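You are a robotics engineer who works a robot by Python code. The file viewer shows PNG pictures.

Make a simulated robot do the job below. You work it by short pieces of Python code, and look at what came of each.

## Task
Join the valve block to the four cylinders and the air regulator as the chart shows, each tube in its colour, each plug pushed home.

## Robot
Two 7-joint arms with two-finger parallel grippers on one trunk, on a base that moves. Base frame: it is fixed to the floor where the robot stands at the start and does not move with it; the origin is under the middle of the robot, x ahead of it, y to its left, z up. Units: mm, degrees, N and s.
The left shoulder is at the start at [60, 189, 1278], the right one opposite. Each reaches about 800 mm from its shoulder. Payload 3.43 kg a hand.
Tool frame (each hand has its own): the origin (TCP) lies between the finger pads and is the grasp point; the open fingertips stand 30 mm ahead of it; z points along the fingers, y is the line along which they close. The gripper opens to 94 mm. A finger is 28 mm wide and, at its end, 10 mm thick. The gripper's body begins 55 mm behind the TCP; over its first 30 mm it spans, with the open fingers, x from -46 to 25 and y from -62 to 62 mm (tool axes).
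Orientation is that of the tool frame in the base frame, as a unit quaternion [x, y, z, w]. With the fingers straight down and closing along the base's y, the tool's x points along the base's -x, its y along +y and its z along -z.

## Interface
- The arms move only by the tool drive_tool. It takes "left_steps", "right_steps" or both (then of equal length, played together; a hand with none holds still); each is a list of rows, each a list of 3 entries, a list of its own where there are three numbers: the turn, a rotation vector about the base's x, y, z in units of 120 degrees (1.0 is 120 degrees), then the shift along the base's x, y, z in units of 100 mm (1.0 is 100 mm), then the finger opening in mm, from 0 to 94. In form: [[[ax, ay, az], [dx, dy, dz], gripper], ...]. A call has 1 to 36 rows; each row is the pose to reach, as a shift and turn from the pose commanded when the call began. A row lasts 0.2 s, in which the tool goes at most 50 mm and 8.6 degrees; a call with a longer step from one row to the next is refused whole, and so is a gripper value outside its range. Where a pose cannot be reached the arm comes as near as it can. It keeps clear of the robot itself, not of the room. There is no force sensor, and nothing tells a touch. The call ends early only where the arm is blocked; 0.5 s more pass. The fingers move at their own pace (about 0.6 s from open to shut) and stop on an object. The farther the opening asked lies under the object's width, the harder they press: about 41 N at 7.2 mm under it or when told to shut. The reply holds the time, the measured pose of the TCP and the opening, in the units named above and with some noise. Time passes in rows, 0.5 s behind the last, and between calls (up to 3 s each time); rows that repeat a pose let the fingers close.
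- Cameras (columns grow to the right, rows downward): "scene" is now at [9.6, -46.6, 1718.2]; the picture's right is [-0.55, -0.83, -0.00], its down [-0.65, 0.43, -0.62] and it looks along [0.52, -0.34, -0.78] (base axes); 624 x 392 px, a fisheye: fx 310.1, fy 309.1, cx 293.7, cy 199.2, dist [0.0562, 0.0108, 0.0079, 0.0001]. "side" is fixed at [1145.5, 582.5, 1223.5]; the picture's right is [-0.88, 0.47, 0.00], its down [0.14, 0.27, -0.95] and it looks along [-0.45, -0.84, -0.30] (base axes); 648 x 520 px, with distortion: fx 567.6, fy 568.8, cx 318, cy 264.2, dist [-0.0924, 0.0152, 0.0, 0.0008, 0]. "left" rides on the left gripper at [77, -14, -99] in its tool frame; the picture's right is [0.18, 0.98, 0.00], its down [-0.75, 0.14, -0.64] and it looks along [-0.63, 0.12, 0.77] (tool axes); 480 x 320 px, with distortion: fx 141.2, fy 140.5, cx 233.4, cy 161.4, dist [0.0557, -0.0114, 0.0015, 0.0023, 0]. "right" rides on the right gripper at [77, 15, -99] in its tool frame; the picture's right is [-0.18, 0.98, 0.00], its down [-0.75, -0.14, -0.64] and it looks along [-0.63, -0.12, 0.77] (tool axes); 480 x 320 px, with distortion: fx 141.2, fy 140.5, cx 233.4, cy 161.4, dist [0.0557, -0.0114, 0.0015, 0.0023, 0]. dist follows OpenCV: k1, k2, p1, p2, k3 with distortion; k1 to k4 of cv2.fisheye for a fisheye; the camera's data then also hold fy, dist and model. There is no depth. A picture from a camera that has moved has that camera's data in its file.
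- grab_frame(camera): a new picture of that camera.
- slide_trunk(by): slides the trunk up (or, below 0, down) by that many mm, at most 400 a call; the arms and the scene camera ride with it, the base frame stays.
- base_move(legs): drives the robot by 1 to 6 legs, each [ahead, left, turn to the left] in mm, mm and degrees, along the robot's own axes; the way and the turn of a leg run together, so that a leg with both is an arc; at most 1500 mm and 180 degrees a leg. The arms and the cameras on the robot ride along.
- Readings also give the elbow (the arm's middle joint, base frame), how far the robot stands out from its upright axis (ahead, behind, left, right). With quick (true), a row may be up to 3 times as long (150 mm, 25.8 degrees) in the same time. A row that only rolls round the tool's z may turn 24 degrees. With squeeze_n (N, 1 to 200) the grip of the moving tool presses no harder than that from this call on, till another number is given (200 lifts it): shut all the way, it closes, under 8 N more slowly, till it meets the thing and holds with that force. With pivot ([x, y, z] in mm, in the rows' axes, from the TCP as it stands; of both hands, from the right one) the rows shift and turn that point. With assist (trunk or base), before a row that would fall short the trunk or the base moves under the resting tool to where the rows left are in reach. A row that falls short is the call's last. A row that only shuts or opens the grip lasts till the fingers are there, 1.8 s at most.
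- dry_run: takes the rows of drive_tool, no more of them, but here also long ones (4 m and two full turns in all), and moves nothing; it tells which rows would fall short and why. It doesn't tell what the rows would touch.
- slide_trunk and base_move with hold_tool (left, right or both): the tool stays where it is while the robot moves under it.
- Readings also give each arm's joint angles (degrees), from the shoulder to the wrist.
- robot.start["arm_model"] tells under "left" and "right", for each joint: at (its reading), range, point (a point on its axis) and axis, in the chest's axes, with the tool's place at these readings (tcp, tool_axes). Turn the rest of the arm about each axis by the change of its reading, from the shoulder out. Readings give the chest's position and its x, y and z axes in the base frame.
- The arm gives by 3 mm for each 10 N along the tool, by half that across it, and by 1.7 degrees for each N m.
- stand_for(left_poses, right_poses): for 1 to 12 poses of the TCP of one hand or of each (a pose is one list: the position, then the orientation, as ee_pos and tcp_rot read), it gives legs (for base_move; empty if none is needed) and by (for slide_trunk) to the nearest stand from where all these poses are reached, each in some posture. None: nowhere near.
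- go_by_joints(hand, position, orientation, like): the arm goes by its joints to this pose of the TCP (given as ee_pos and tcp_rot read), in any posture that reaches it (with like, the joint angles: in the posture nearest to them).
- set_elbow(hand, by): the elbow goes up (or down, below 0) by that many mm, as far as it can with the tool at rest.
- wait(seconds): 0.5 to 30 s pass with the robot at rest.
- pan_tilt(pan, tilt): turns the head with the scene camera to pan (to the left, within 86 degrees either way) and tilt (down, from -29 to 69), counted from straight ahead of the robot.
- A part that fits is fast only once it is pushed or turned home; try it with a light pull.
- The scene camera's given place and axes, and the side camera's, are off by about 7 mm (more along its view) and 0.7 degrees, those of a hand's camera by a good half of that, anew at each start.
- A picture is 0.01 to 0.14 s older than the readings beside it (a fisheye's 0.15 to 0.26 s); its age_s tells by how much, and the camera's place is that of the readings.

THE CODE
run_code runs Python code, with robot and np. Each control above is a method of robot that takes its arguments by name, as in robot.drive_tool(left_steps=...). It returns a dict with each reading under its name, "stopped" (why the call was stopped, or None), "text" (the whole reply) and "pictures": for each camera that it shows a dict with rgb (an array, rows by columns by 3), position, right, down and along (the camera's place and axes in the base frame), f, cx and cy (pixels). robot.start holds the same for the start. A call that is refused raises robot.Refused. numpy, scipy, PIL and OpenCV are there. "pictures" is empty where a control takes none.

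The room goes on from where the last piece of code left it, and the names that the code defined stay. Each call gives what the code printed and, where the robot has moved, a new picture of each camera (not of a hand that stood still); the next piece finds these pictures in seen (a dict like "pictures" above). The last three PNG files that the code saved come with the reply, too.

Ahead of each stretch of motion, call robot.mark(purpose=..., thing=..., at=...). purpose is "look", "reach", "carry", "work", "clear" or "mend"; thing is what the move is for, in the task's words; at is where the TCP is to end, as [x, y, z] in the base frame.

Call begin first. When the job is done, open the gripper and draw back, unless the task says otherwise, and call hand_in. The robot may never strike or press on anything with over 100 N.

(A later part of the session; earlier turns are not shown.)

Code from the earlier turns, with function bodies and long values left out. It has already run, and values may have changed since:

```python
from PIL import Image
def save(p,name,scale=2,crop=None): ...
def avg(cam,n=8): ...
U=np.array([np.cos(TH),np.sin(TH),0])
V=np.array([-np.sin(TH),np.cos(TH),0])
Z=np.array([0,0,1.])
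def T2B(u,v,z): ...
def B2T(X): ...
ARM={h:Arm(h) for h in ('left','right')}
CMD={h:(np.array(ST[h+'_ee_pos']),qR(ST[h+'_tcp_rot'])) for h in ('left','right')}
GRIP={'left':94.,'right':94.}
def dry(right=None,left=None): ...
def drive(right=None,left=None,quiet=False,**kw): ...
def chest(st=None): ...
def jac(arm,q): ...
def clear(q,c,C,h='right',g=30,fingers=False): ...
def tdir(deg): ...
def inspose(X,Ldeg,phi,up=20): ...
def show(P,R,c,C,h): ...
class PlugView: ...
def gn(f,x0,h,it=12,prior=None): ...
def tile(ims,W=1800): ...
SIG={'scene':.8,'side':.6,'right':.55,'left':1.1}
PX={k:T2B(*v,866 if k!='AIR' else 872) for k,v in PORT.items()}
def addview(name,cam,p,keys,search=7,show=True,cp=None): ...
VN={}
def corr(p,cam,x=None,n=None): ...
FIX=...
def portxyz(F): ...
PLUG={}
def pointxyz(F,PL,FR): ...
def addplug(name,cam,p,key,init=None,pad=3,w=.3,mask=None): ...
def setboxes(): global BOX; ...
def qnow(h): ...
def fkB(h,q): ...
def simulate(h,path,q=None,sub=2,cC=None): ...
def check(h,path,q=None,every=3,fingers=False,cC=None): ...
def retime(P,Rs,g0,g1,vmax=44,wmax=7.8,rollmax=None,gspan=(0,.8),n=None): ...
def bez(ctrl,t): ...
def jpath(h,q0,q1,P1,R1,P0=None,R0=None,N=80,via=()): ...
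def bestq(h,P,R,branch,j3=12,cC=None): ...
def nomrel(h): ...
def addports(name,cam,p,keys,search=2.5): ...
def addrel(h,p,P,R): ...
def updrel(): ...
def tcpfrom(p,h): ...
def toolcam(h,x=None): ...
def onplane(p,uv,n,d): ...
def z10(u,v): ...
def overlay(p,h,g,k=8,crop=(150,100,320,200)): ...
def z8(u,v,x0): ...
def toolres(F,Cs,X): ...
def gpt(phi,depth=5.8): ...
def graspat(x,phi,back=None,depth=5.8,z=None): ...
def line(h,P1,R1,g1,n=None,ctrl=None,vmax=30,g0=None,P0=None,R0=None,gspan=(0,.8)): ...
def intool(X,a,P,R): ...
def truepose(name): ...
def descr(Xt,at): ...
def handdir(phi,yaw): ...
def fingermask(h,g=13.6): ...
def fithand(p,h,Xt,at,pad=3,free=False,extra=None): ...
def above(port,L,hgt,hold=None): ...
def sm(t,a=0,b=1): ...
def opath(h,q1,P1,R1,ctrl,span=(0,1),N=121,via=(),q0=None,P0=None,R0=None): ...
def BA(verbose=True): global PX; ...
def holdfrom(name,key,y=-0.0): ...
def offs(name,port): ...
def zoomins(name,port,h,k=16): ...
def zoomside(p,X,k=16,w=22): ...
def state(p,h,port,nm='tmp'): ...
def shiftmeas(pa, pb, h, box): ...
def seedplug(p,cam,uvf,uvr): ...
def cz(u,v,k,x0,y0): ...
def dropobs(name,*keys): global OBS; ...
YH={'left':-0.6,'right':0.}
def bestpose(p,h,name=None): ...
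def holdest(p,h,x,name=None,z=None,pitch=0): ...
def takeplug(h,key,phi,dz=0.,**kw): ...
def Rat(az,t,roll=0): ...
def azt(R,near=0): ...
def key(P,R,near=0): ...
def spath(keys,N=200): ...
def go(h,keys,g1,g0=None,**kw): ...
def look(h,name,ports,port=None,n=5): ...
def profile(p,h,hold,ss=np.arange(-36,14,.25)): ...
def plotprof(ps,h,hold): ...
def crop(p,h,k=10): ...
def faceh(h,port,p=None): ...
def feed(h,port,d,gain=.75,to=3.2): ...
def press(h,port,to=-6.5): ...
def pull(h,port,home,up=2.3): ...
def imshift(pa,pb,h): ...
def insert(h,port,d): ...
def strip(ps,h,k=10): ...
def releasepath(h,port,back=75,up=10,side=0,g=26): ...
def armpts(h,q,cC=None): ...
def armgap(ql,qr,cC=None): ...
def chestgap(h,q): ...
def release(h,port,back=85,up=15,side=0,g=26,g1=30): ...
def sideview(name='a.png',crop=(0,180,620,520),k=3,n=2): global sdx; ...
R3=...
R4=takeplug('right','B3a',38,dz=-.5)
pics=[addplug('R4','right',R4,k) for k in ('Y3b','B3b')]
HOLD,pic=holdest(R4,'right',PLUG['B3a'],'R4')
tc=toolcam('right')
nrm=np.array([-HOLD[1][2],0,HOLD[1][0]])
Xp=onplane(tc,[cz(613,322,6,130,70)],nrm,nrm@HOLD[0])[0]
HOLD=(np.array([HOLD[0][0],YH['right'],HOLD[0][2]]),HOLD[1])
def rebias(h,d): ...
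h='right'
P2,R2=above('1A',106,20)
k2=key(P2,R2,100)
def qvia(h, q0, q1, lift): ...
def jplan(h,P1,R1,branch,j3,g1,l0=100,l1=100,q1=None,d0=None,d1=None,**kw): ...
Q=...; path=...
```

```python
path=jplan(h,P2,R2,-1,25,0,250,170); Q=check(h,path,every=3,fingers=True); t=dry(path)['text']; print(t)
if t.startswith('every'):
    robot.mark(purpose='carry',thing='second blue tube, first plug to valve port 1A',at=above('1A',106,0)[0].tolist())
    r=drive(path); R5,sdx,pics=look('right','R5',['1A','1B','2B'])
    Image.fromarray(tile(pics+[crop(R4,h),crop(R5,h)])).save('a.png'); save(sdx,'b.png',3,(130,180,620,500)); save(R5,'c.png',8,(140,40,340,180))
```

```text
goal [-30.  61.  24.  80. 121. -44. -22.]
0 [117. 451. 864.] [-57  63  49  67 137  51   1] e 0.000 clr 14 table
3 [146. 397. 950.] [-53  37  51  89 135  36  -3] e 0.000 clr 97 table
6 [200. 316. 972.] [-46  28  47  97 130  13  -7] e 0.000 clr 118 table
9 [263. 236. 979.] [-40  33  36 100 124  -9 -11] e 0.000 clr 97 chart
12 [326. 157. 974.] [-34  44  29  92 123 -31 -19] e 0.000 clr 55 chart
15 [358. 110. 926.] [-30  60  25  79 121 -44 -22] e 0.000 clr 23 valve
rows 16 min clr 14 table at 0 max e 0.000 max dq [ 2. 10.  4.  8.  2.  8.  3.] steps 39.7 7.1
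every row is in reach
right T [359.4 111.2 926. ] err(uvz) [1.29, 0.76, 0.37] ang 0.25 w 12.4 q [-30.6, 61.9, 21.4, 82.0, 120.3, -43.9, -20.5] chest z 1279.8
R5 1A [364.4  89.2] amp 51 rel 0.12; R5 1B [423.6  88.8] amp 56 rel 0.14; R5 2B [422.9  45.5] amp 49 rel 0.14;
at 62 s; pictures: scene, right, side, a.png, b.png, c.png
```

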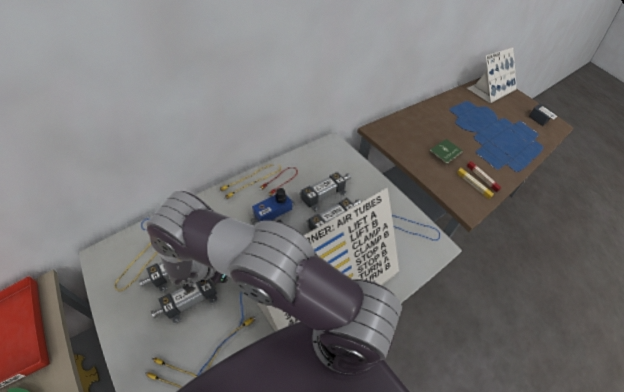

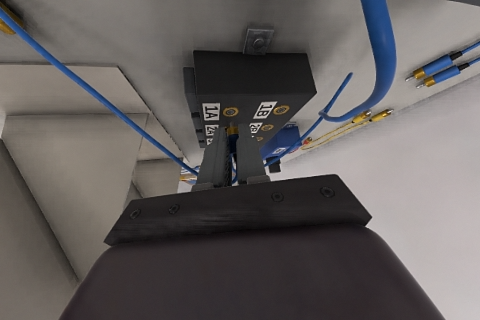

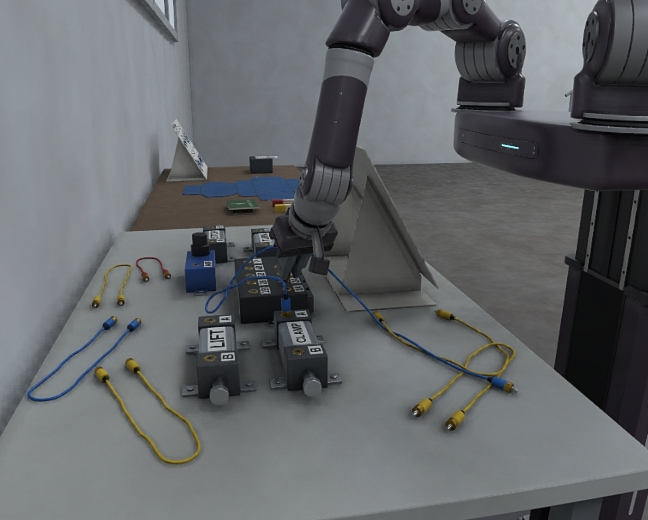

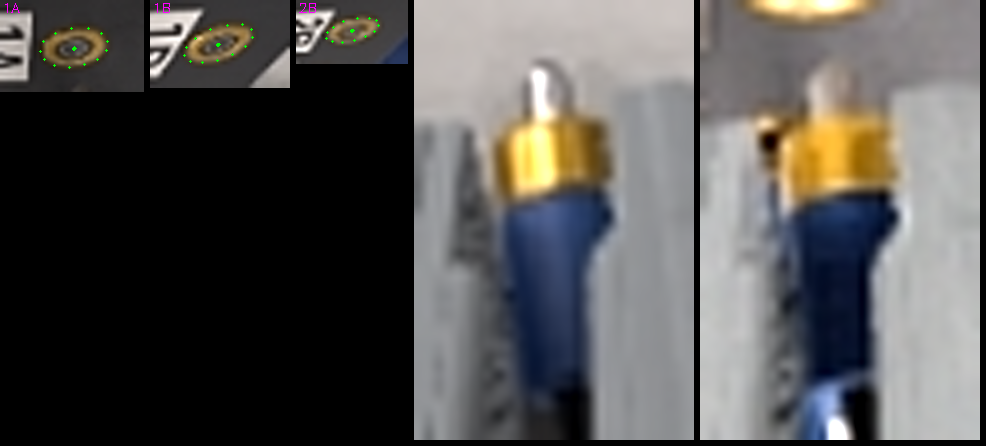

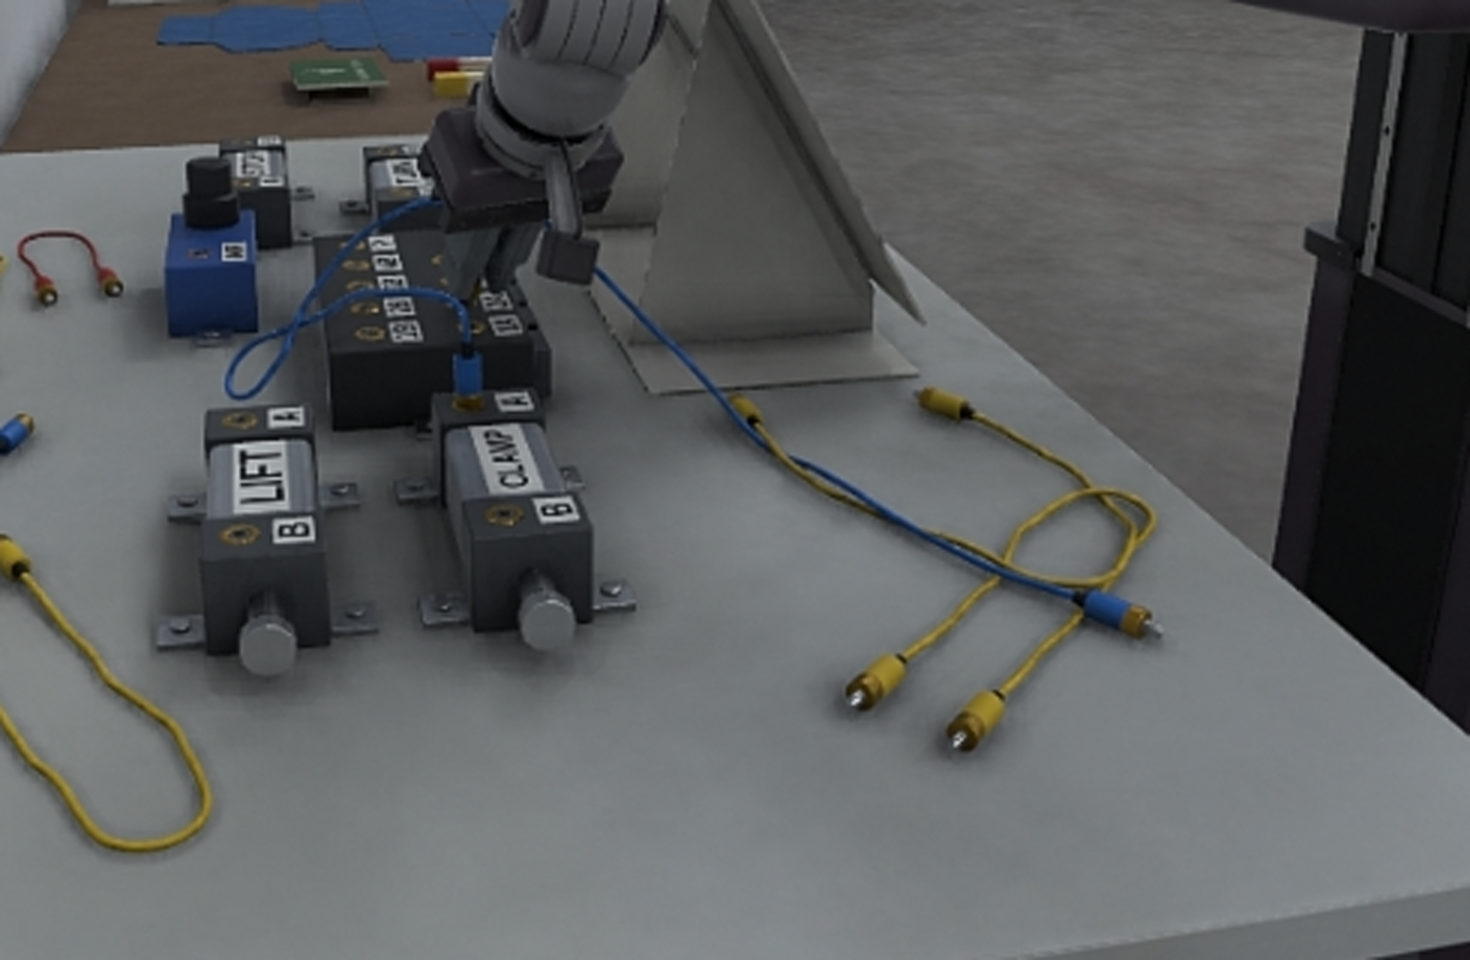

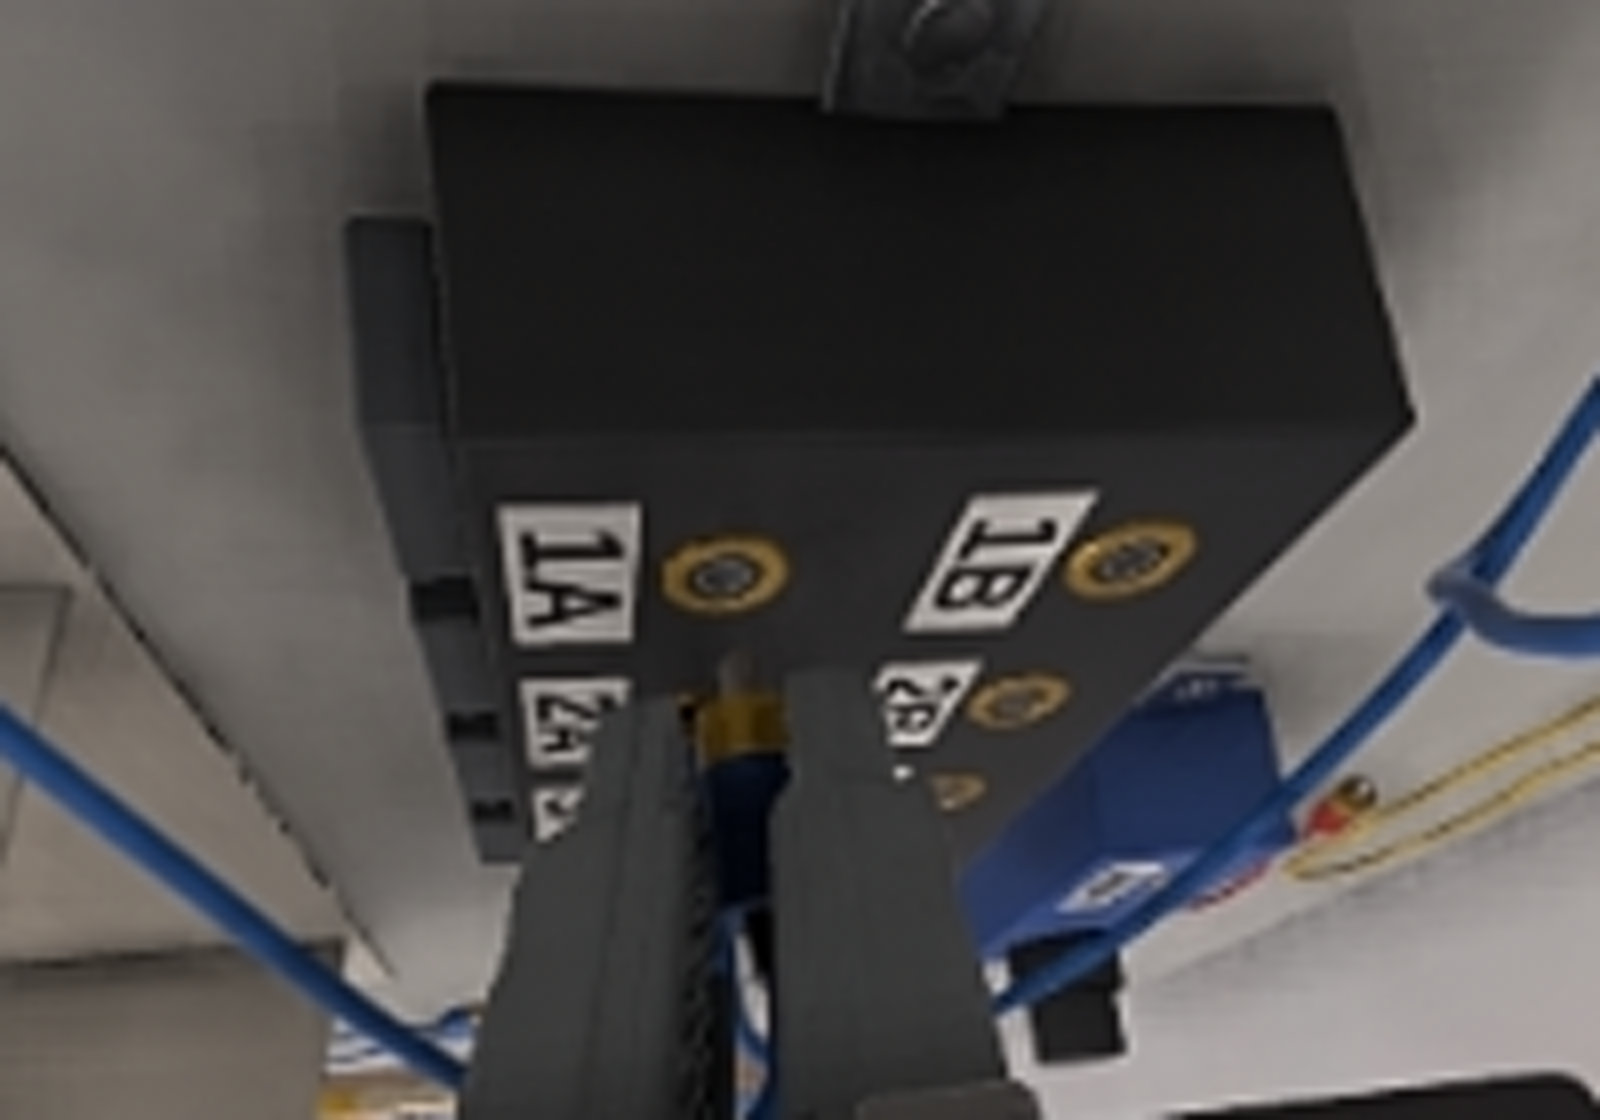

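```python
BA(False); d=offs('R5','1A'); im=zoomins('R5','1A','right')
if np.abs(d[:2]).max()<3:
    ok,ps=insert('right','1A',d); Image.fromarray(tile([im,strip(ps,'right',7)],2000)).save('a.png')
```

```text
R5 pin-port (u,v) [0.38, -0.46] face height 20.75 tilt [0.09, -0.04] VN [-0.24, 0.31, 0.07, -0.04, -0.02, 0.01]
right T [357.5 110.1 910.9] err(uvz) [-0.32, -0.68, 2.17] ang 0.50 w 12.4 q [-30.7, 65.0, 21.2, 79.5, 120.2, -44.2, -20.0] chest z 1281.1
   face h 5.69 (cmd 3.20) lag 2.49 lateral [0.14, -0.34]
right T [357.7 111.6 905. ] err(uvz) [-0.13, 0.73, 5.97] ang 1.16 w 12.4 q [-30.9, 66.6, 20.9, 78.1, 120.2, -44.7, -19.9] chest z 1281.2
   face h -1.09 (cmd -6.50) lag 5.41 lateral [-0.39, 0.06]
right T [358.8 110.8 905.3] err(uvz) [0.93, 0.01, -1.93] ang 0.41 w 12.4 q [-30.6, 65.6, 21.2, 79.1, 120.2, -43.6, -20.1] chest z 1281.0
   face h -1.50 (cmd 1.70) lag -3.20 lateral [-0.22, -0.1]
   shift press->pull px [2.6600000858306885, -0.4300000071525574]  feed->press [4.059999942779541, -14.430000305175781]
at 65 s; pictures: scene, right, side, a.png
```

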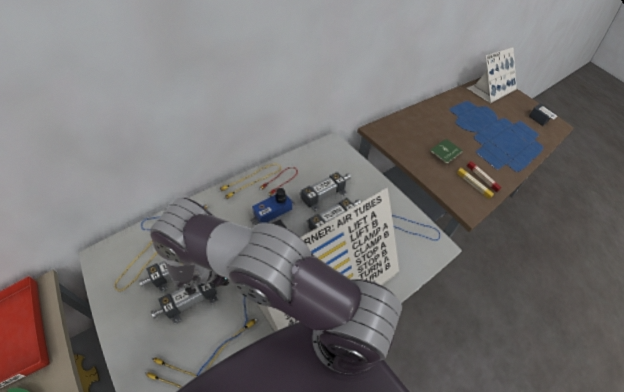

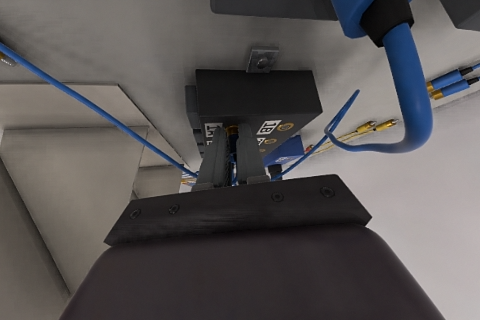

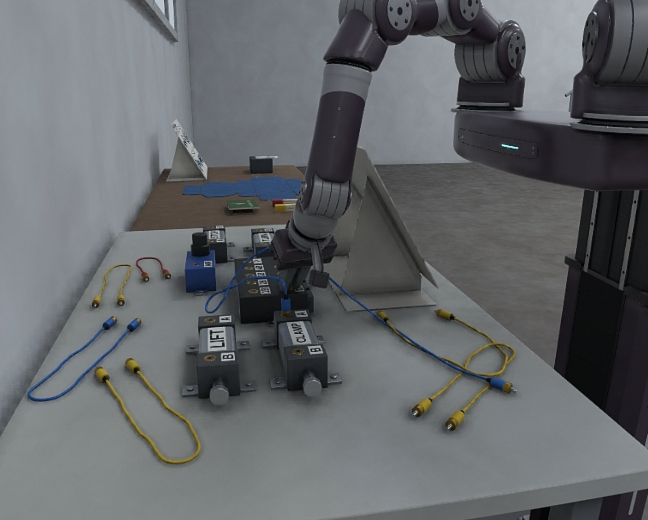

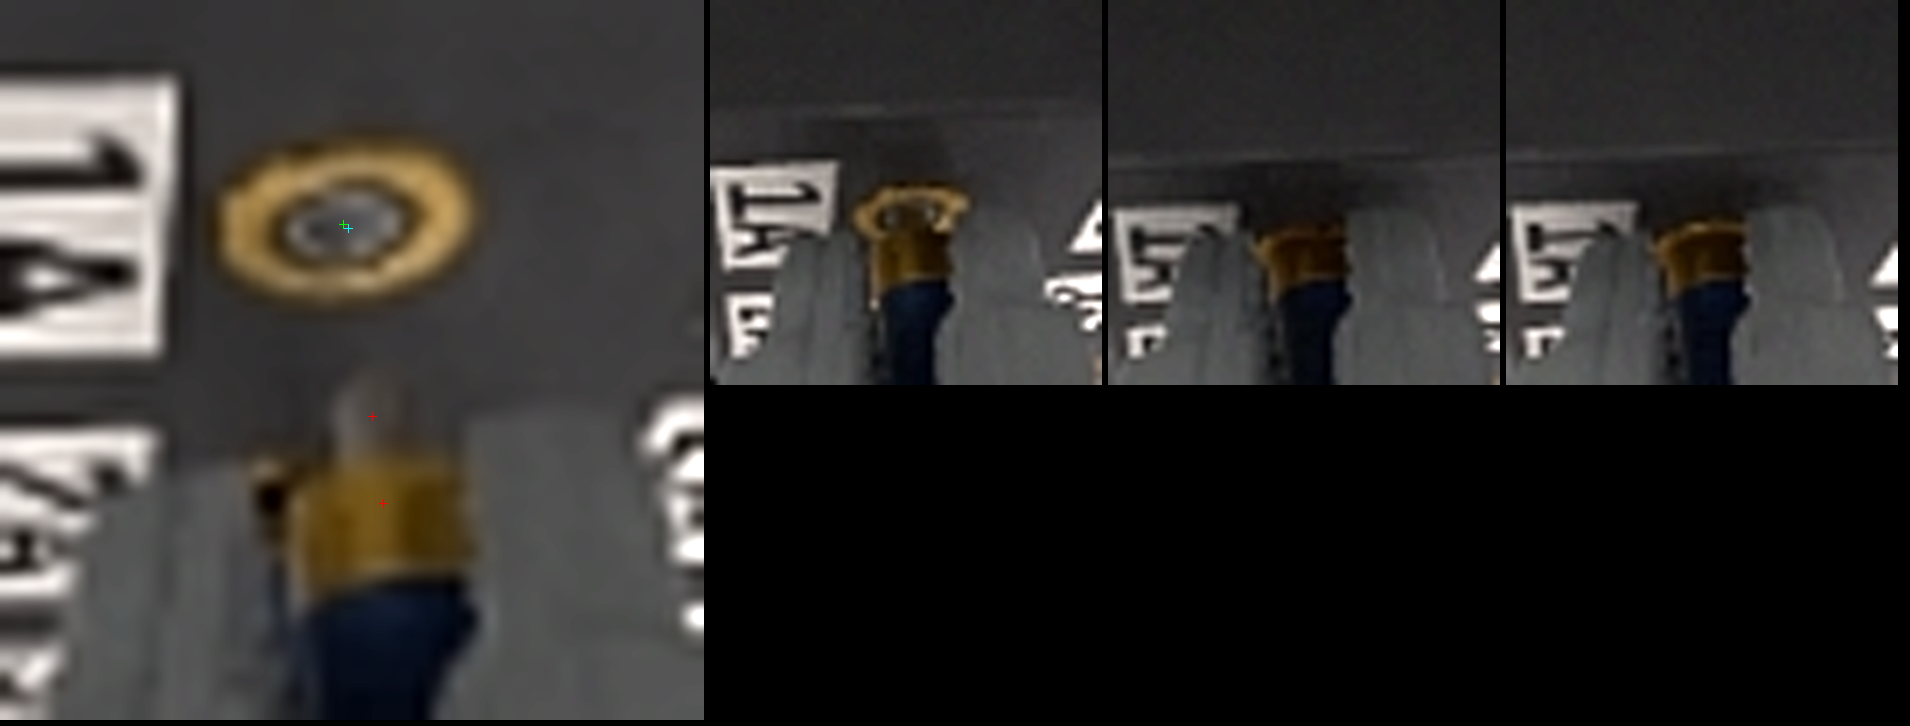

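```python
release('right','1A',back=90,up=20); sideview('a.png',(330,270,560,440),8,4)
scx=avg('scene',4); save(scx,'b.png',7,(120,250,320,392)); Rx_=avg('right',3); save(Rx_,'c.png',4,(0,0,300,200))
```

```text
right T [343.9 164.9 997.7] err(uvz) [1.4, 0.61, 1.1] ang 0.43 w 29.7 q [-37.8, 53.2, 17.5, 87.1, 131.9, -50.3, -27.5] chest z 1280.2
at 68 s; pictures: scene, right, side, a.png, b.png, c.png
```

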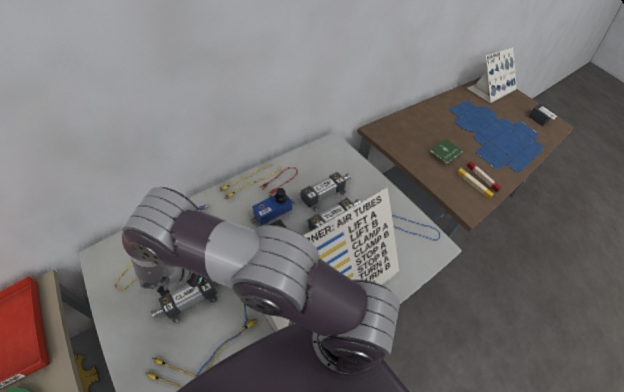

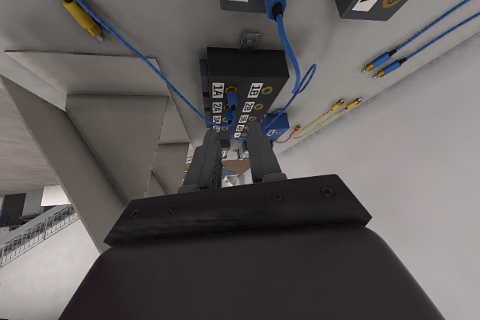

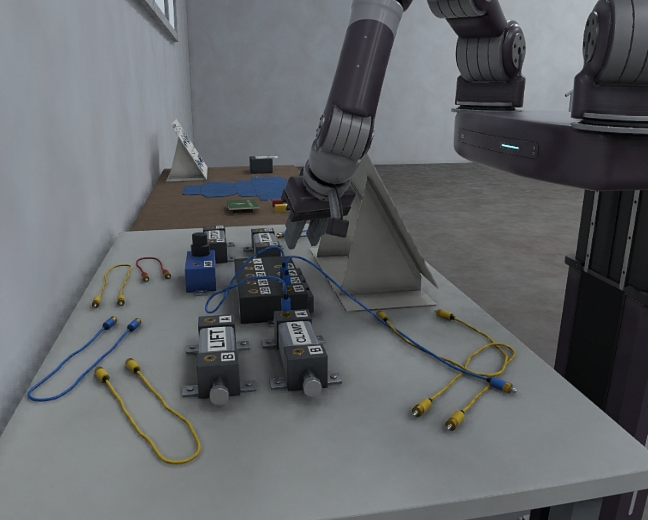

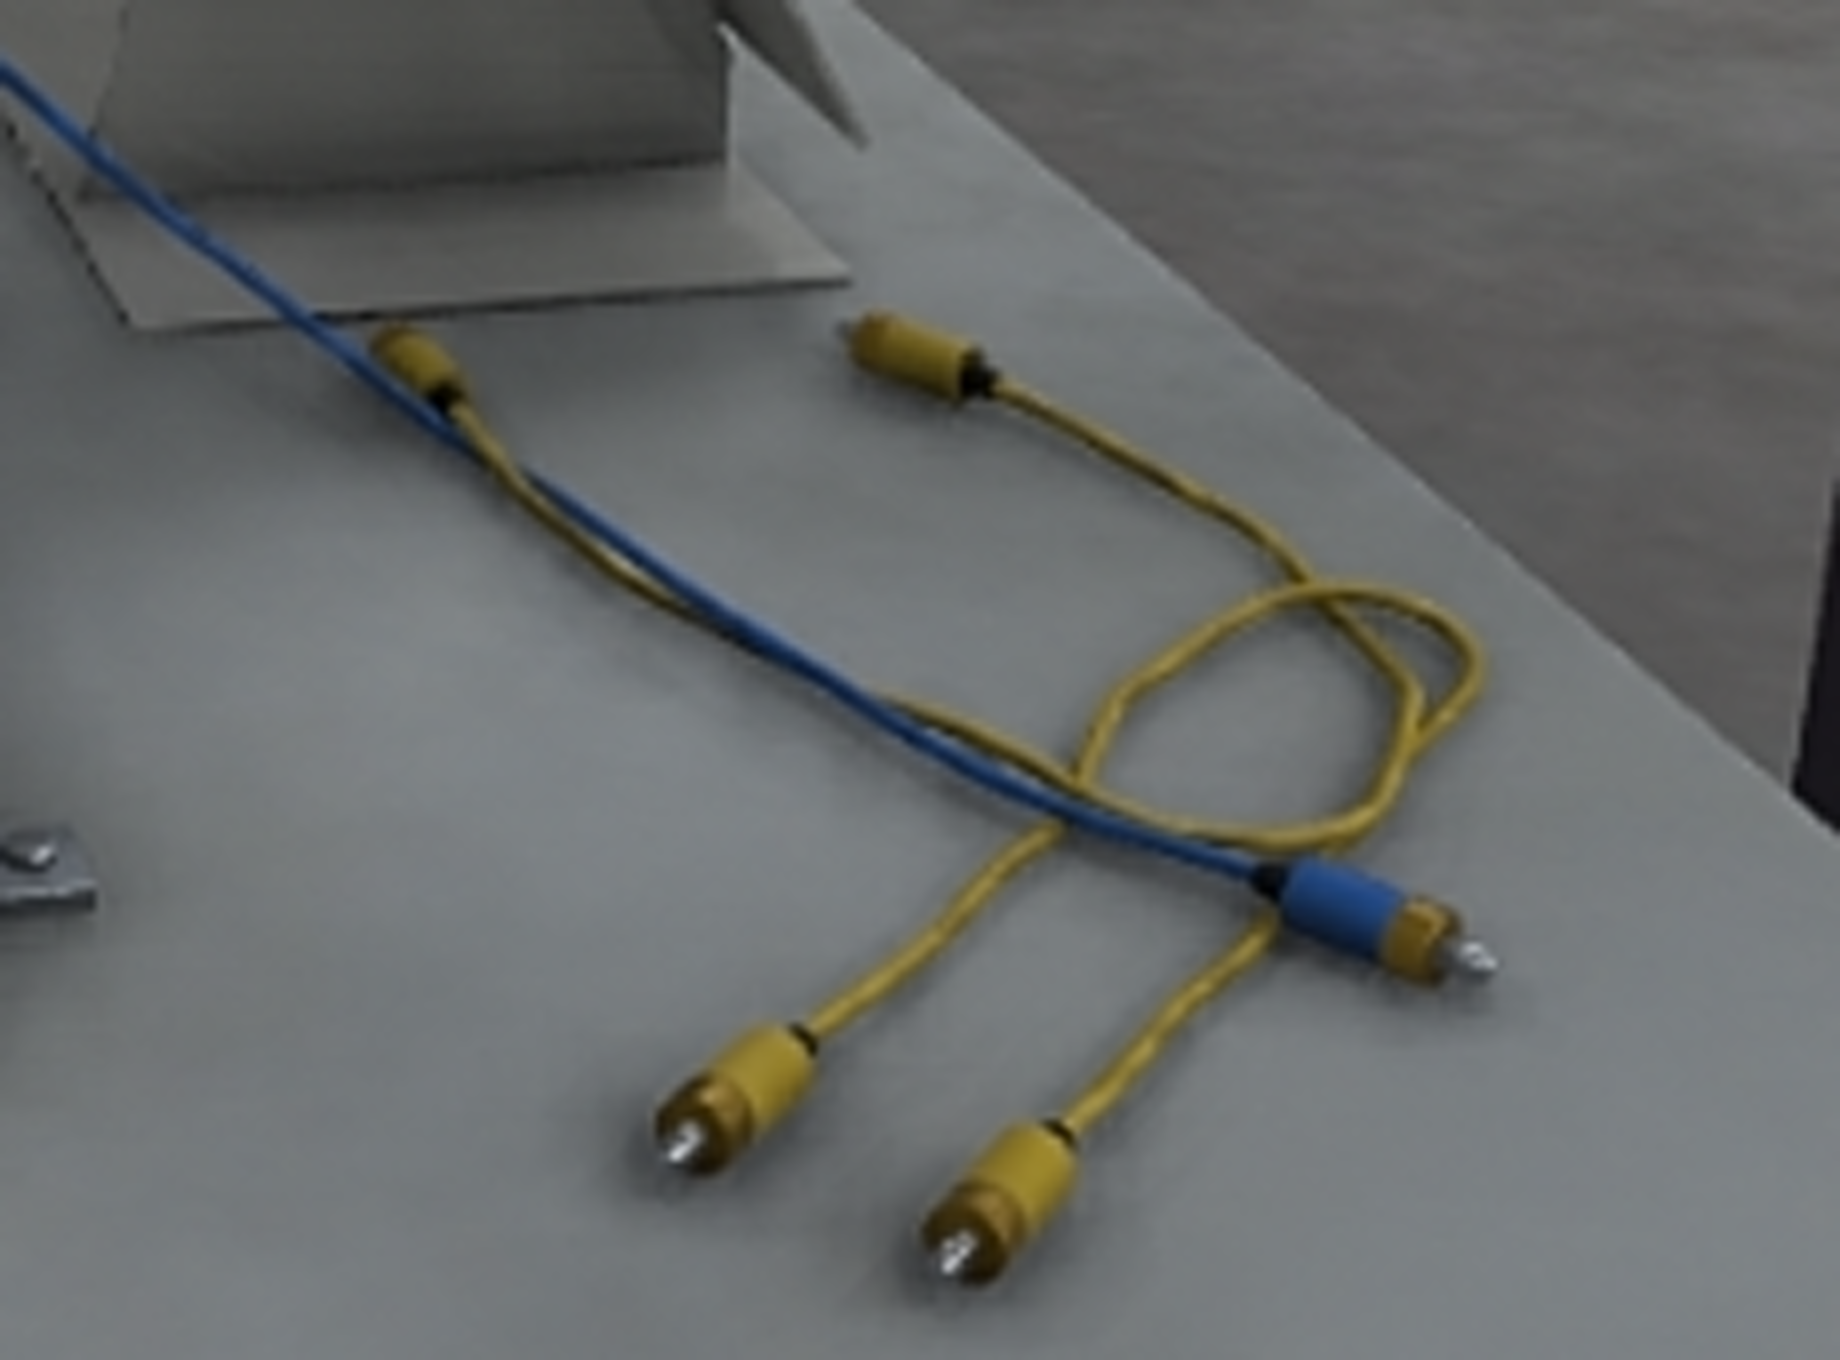

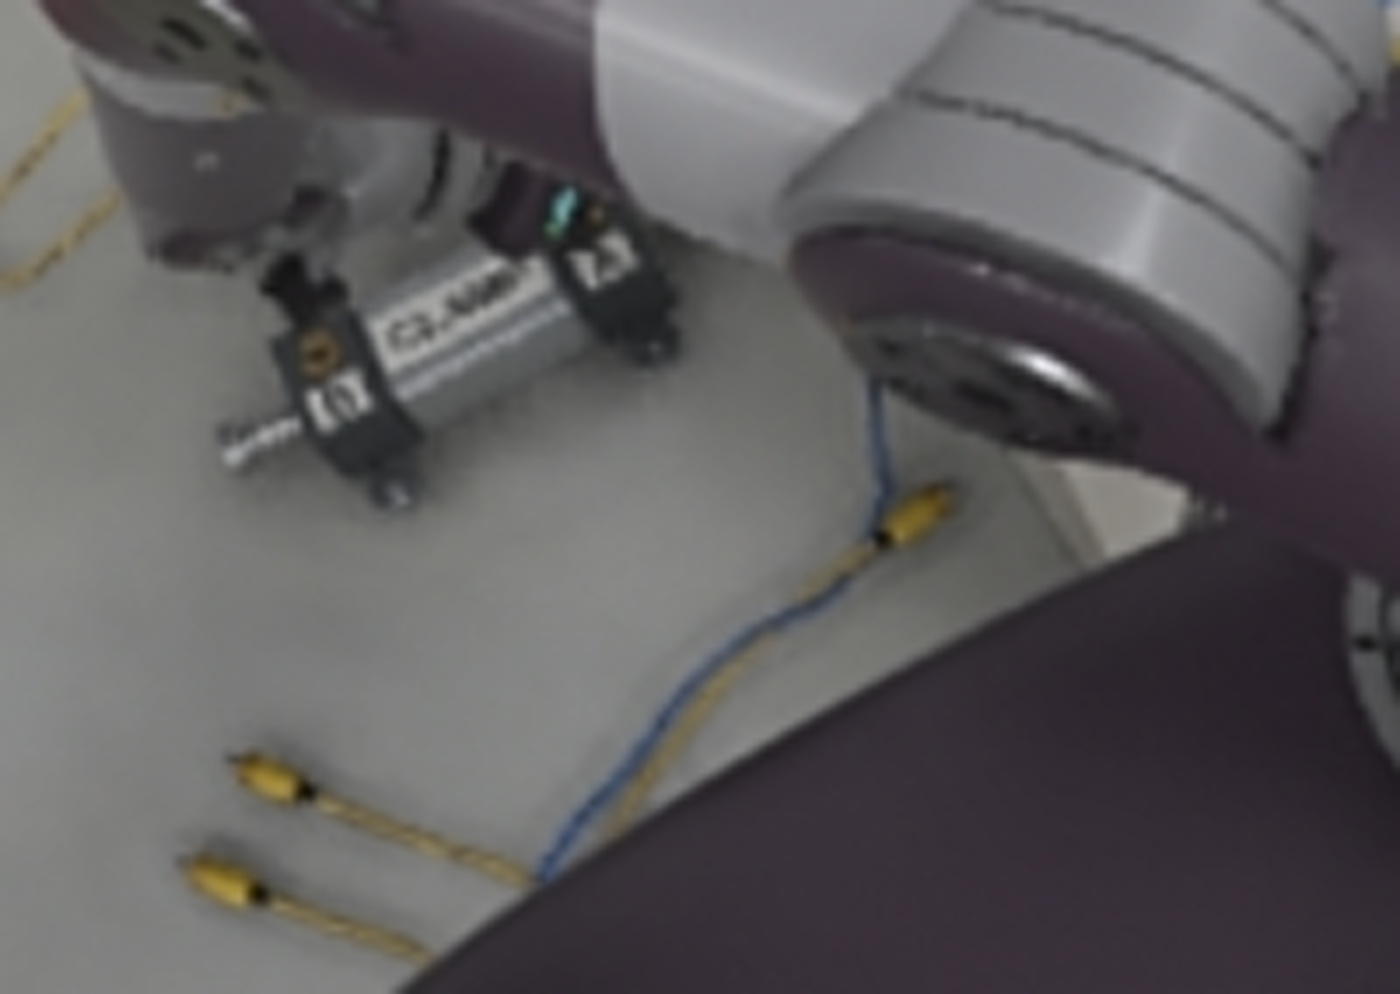

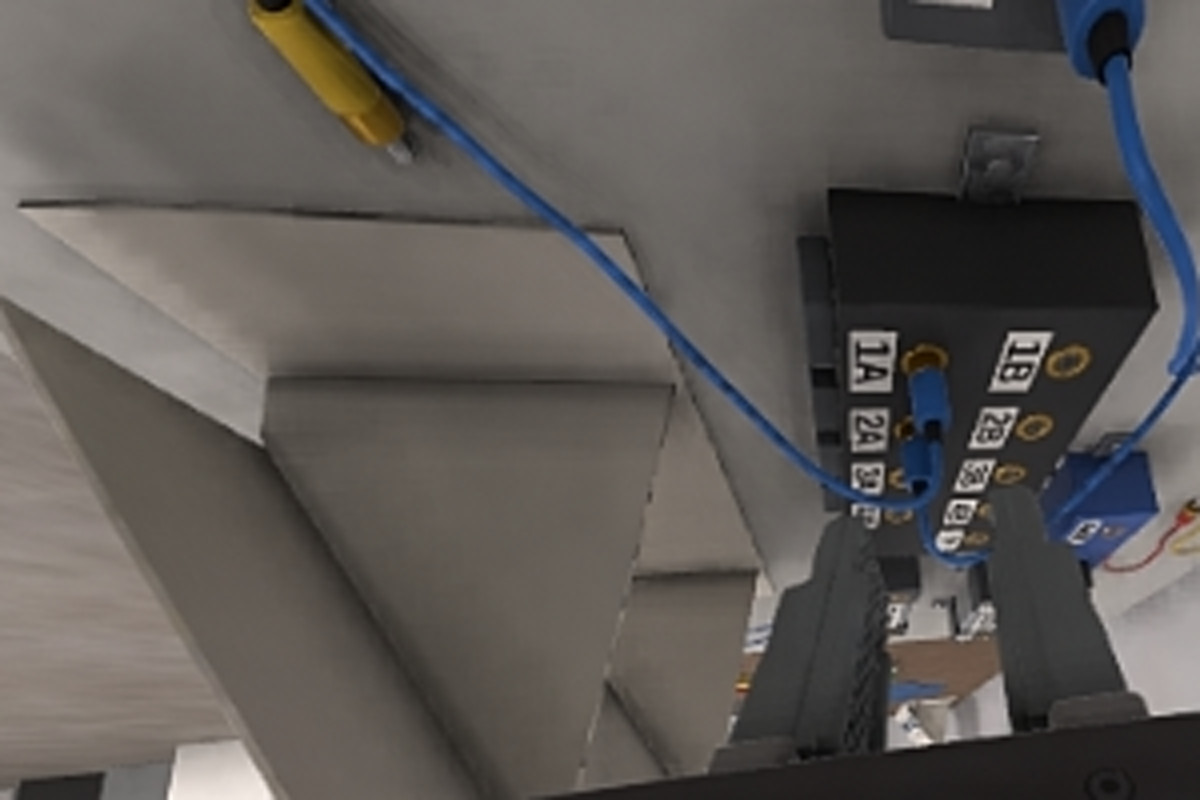

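```python
def plugpose(x):
    # u,v,azimuth,pitch (nose down positive), lift
    a=tdir(x[2])*np.cos(np.radians(x[3]))-Z*np.sin(np.radians(x[3])); z=FIX['zpl']+(x[4] if len(x)>4 else 0)+(28*np.sin(np.radians(-x[3])) if x[3]<0 else 0)
    return T2B(x[0],x[1],z),a
def fitmulti(views,x0,free=4,pad=3,masks=None):
    x=np.array(x0,float); pics=[]
    for k in range(2):
        pvs=[PlugView(corr(p,cam,n=VN.get(nm)),*plugpose(x),SIG[cam],pad=pad+(2 if k==0 else 0),mask=(masks or {}).get(nm)) for nm,cam,p in views]
        def f(y): return np.concatenate([pv.res(*plugpose(np.r_[y,x[free:]]))/{'left':3,'right':5,'side':4.5,'scene':2.2}[v[1]] for pv,v in zip(pvs,views)])
        y,r,s_=gn(f,x[:free],[.5,.5,1.5,1.5,.5][:free]); x=np.r_[y,x[free:]]
    print('fit',x.round(1).tolist(),'rms %.2f'%np.sqrt((r*r).mean()))
    return x,[pv.pic(*plugpose(x),k=max(3,int(260/max(pv.I.shape[:2])))) for pv in pvs]
x=seedplug(sdx,'side',cz(1440,948,8,330,270),cz(1290,885,8,330,270)); print(x)
x0,p0=fitmulti([('s','side',sdx)],[*x,0],3); x1,p1=fitmulti([('s','side',sdx)],[*x,5],4)
Image.fromarray(tile(p0+p1)).save('a.png')
h='right'
for phi in (38,42): print(phi,show(*graspat(x1[:3],phi),*chest(),h))
for L in (100,120,135,150,165,180,-160,-135): print('LA',L,show(*inspose(PX['LA'],L,36),*chest(),h))
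```

```text
[103.  417.6 120.7]
fit [102.4, 418.5, 122.7, 0.0] rms 1.18
fit [102.0, 418.2, 123.6, 0.1] rms 1.18
38 [-44, 84, 10, 90, 104, 53, -6] clr 37 table | [-44, 59, 70, 39, -89, -51, -165] clr 37 table
42 [-45, 82, 10, 92, 106, 49, -6] clr 44 table | [-45, 56, 70, 42, -89, -47, -164] clr 44 table
LA 100 --
LA 120 [-33, 93, 10, 24, 139, -63, -64] clr 45 plugCA
LA 135 [-33, 81, 10, 51, -55, 44, 122] clr 34 plugCA | [-33, 81, 10, 51, 125, -44, -58] clr 34 plugCA
LA 150 [-32, 76, 10, 66, -76, 32, 130] clr 37 plugCA | [-32, 76, 10, 66, 104, -32, -50] clr 36 plugCA
LA 165 [-29, 73, 10, 76, -105, 25, 145] clr 39 plugCA | [-29, 73, 10, 76, 75, -25, -35] clr 39 plugCA
LA 180 [-25, 71, 10, 83, -140, 22, 162] clr 24 plugCA | [-25, 71, 10, 83, 40, -22, -18] clr 24 plugCA
LA -160 [-18, 70, 10, 86, -3, -22, 1] clr 32 plugCA
LA -135 [-10, 72, 10, 80, 121, 23, -153] clr 19 plug1A | [-10, 72, 10, 80, -59, -23, 27] clr 19 plug1A
at 68 s; pictures: a.png
```

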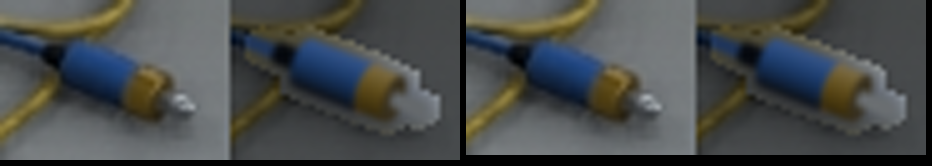

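```python
def hover(h,x,phi,j3=20,branch=1,l0=60,l1=110,hgt=42,g=28,run=True,thing='',minclr=25,**kw):
    Pg,Rg=graspat(x,phi); Ph=Pg+hgt*Z-8*tdir(x[2])
    path=jplan(h,Ph,Rg,branch,j3,g,l0,l1,**kw); full=path+line(h,Pg,Rg,g,n=3,P0=Ph,R0=Rg,g0=g)
    Q=check(h,full,every=3,fingers=True); oth='left' if h=='right' else 'right'
    gap=min(armgap(*((q,qnow(oth)) if h=='left' else (qnow(oth),q))) for q in Q); cg=min(chestgap(h,q) for q in Q); t=dry(**{h:full})['text']
    mc=min(clear(q,*chest(),h,g,True)[0] for q in Q[:len(path)]); print('arm gap %.0f chest gap %.0f clr %.0f'%(gap,cg,mc),t)
    if run and t.startswith('every') and gap>40 and cg>12 and mc>minclr:
        robot.mark(purpose='reach',thing=thing,at=Pg.tolist()); drive(**{h:path}); return avg(h,4)
    print('NOT RUN')
sdp=sdx
R6=hover('right',x0[:3],39,j3=20,thing='second blue tube, second plug (for LIFT A)')
if R6:
    pics=[addplug('R6','right',R6,k) for k in ('Y3b',)]; dropobs('R6','Y3b')
    x2,p2=fitmulti([('s','side',sdp),('R6','right',R6)],[*x0[:3],2,0],5); x3,p3=fitmulti([('s','side',sdp),('R6','right',R6)],[*x0[:3],0,0],3)
    Image.fromarray(tile(pics+p2+p3)).save('a.png'); save(R6,'b.png',8,(140,80,340,200))
```

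```text
goal [-43.  71.  20.  93. 104.  52.  -5.]
0 [343. 170. 999.] [-38  51  18  89 131 -47 -26] e 0.000 clr 67 plugCA
3 [330. 224. 975.] [-39  46  23  93 125 -25 -23] e 0.000 clr 48 plugCA
6 [285. 288. 946.] [-40  49  22  98 127  -1 -26] e 0.000 clr 58 Ccyl
9 [219. 341. 930.] [-41  61   8 109 116  23 -16] e 0.000 clr 74 table
12 [149. 375. 917.] [-43  69   8 106 107  45  -9] e 0.000 clr 65 table
15 [124. 384. 882.] [-43  79   9  98 105  52  -7] e 0.000 clr 32 table
17 [121. 389. 850.] [-44  85   8  92 106  52  -6] e 0.000 clr 1 table
rows 18 min clr 1 table at 17 max e 0.000 max dq [ 1.  7. 10.  7.  5.  9.  5.] steps 29.0 7.3
arm gap 150 chest gap 75 clr 43 every row is in reach
right T [127.  382.3 892.8] err(uvz) [1.6, -0.43, 0.32] ang 0.23 w 28.5 q [-43.1, 76.0, 10.4, 98.7, 104.4, 52.0, -6.4] chest z 1280.3
R6 Y3b [220.3 484.4  42.7] e 3.9
fit [103.8, 419.6, 123.2, 1.5, 0.0] rms 1.17
fit [103.7, 419.7, 122.6, 0.0, 0.0] rms 1.17
at 71 s; pictures: scene, right, side, a.png, b.png
```

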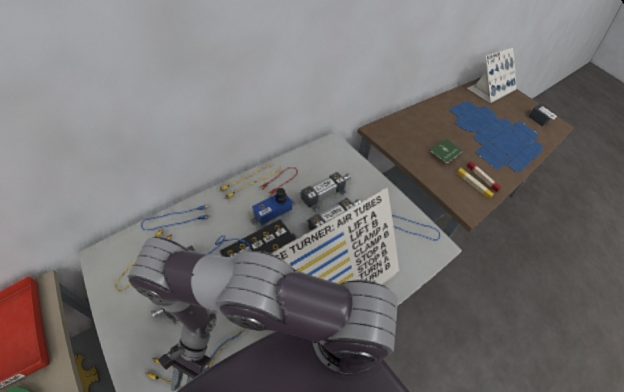

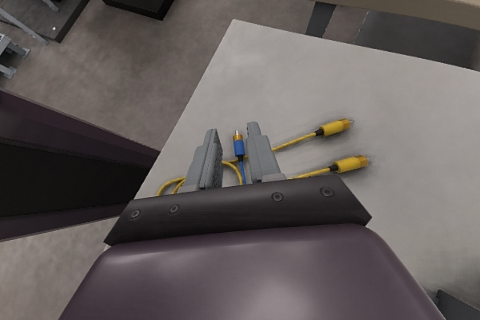

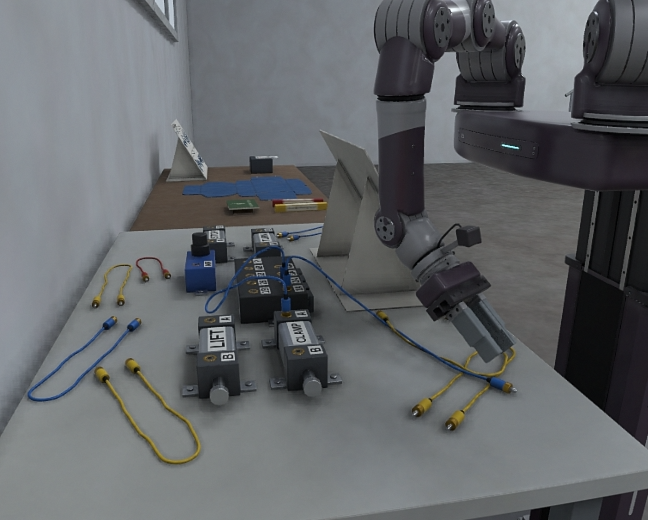

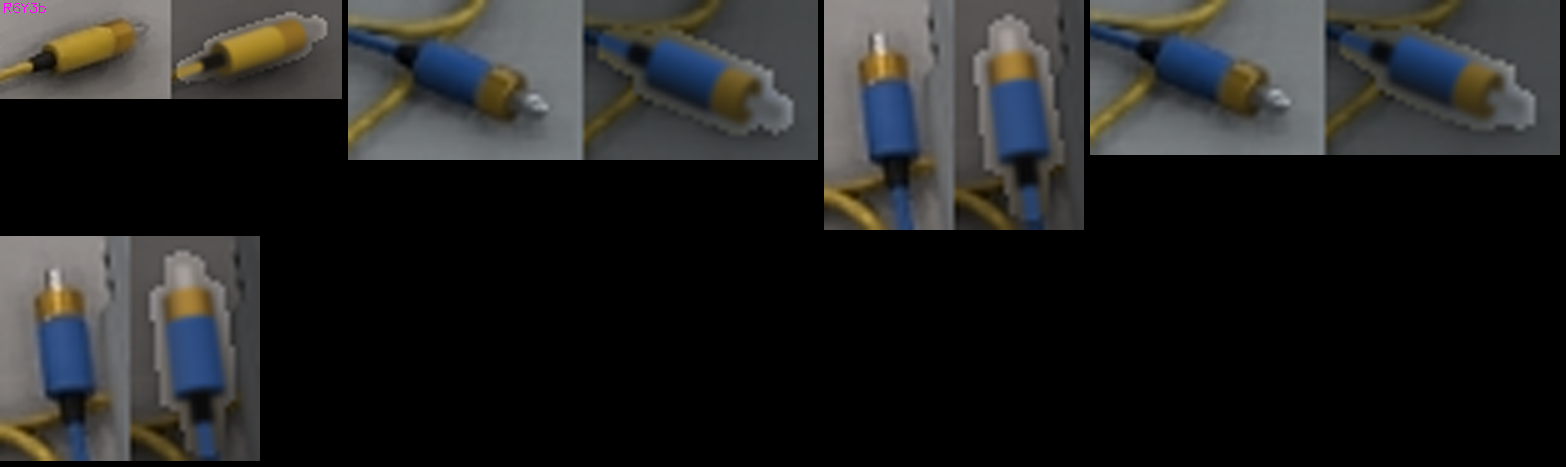

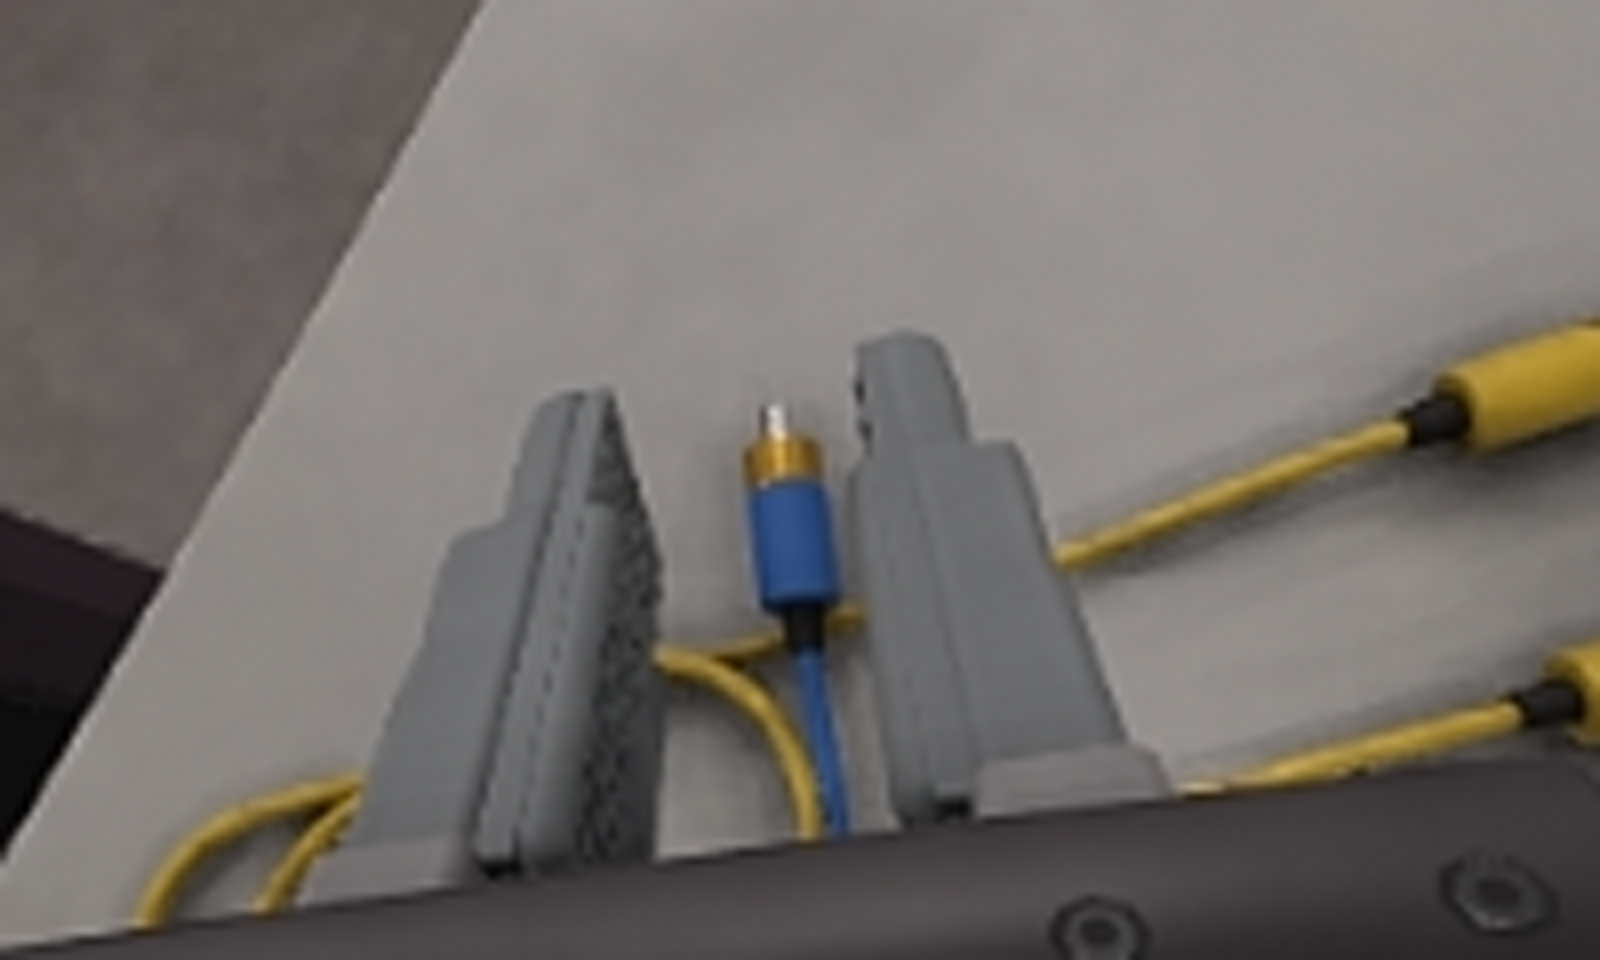

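```python
rebias('right',(.7,-.1,.3))
PLUG['B3c']=np.array([103.3,419.4,123.0]); xx=PLUG['B3c'].copy()
R7=takeplug('right','B3c',39,dz=0.); del PLUG['B3c']
HOLD,pic=holdest(R7,'right',xx,pitch=1.0)
print('cam err',B2T(tcpfrom(R7,'right')[0])-B2T(CMD['right'][0]))
Image.fromarray(tile([pic,crop(R7,'right')])).save('a.png'); sideview('b.png',(330,270,560,440),5,2)
h='right'; P2,R2=above('LA',140,20)
path=jplan(h,P2,R2,-1,20,0,280,200); Q=check(h,path,every=2,fingers=True); print(dry(path)['text'])
```

```text
right T [121.7 390.9 849.9] err(uvz) [-0.37, 0.44, -0.58] ang 0.28 w 12.3 q [-44.6, 84.1, 10.0, 90.2, 105.2, 52.0, -5.3] chest z 1280.2
from table: face [3.69, -0.8, 41.84] phi 38.0 yaw -0.1 depth 6.4 foot s -20.0 front corner s -3.2
in hand face [3.13, 0.22, 41.13] phi 38.0 yaw 0.0 depth 6.4 foot s -19.1 front corner s -2.2 x [-0.91, 0.22] e 6.3
cam err [ 1.4  0.  -0. ]
goal [-33.  73.  20.  52. 118. -42. -56.]
0 [124. 390. 865.] [-44  81  10  93 105  52  -6] e 0.000 clr 15 table
2 [145. 377. 936.] [-43  64  11 107 106  44 -10] e 0.000 clr 84 table
4 [187. 353. 971.] [-42  54  10 113 109  31 -18] e 0.000 clr 112 chart
6 [242. 329. 984.] [-40  49  10 112 113  18 -27] e 0.000 clr 122 Ccyl
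8 [306. 305. 992.] [-38  45  16 104 119   3 -40] e 0.000 clr 95 Ccyl
10 [374. 277. 997.] [-37  44  23  90 116 -12 -42] e 0.000 clr 80 plugCA
12 [440. 246. 990.] [-35  55  17  78 115 -28 -48] e 0.000 clr 77 plugCA
14 [482. 221. 939.] [-33  73  11  62 116 -40 -54] e 0.000 clr 36 Lcyl
15 [484. 219. 924.] [-33  77  10  59 116 -41 -54] e 0.000 clr 22 Lcyl
rows 16 min clr 15 table at 0 max e 0.000 max dq [ 1. 10.  7.  9.  4.  8.  7.] steps 41.9 7.5
every row is in reach
at 73 s; pictures: scene, right, side, a.png, b.png
```

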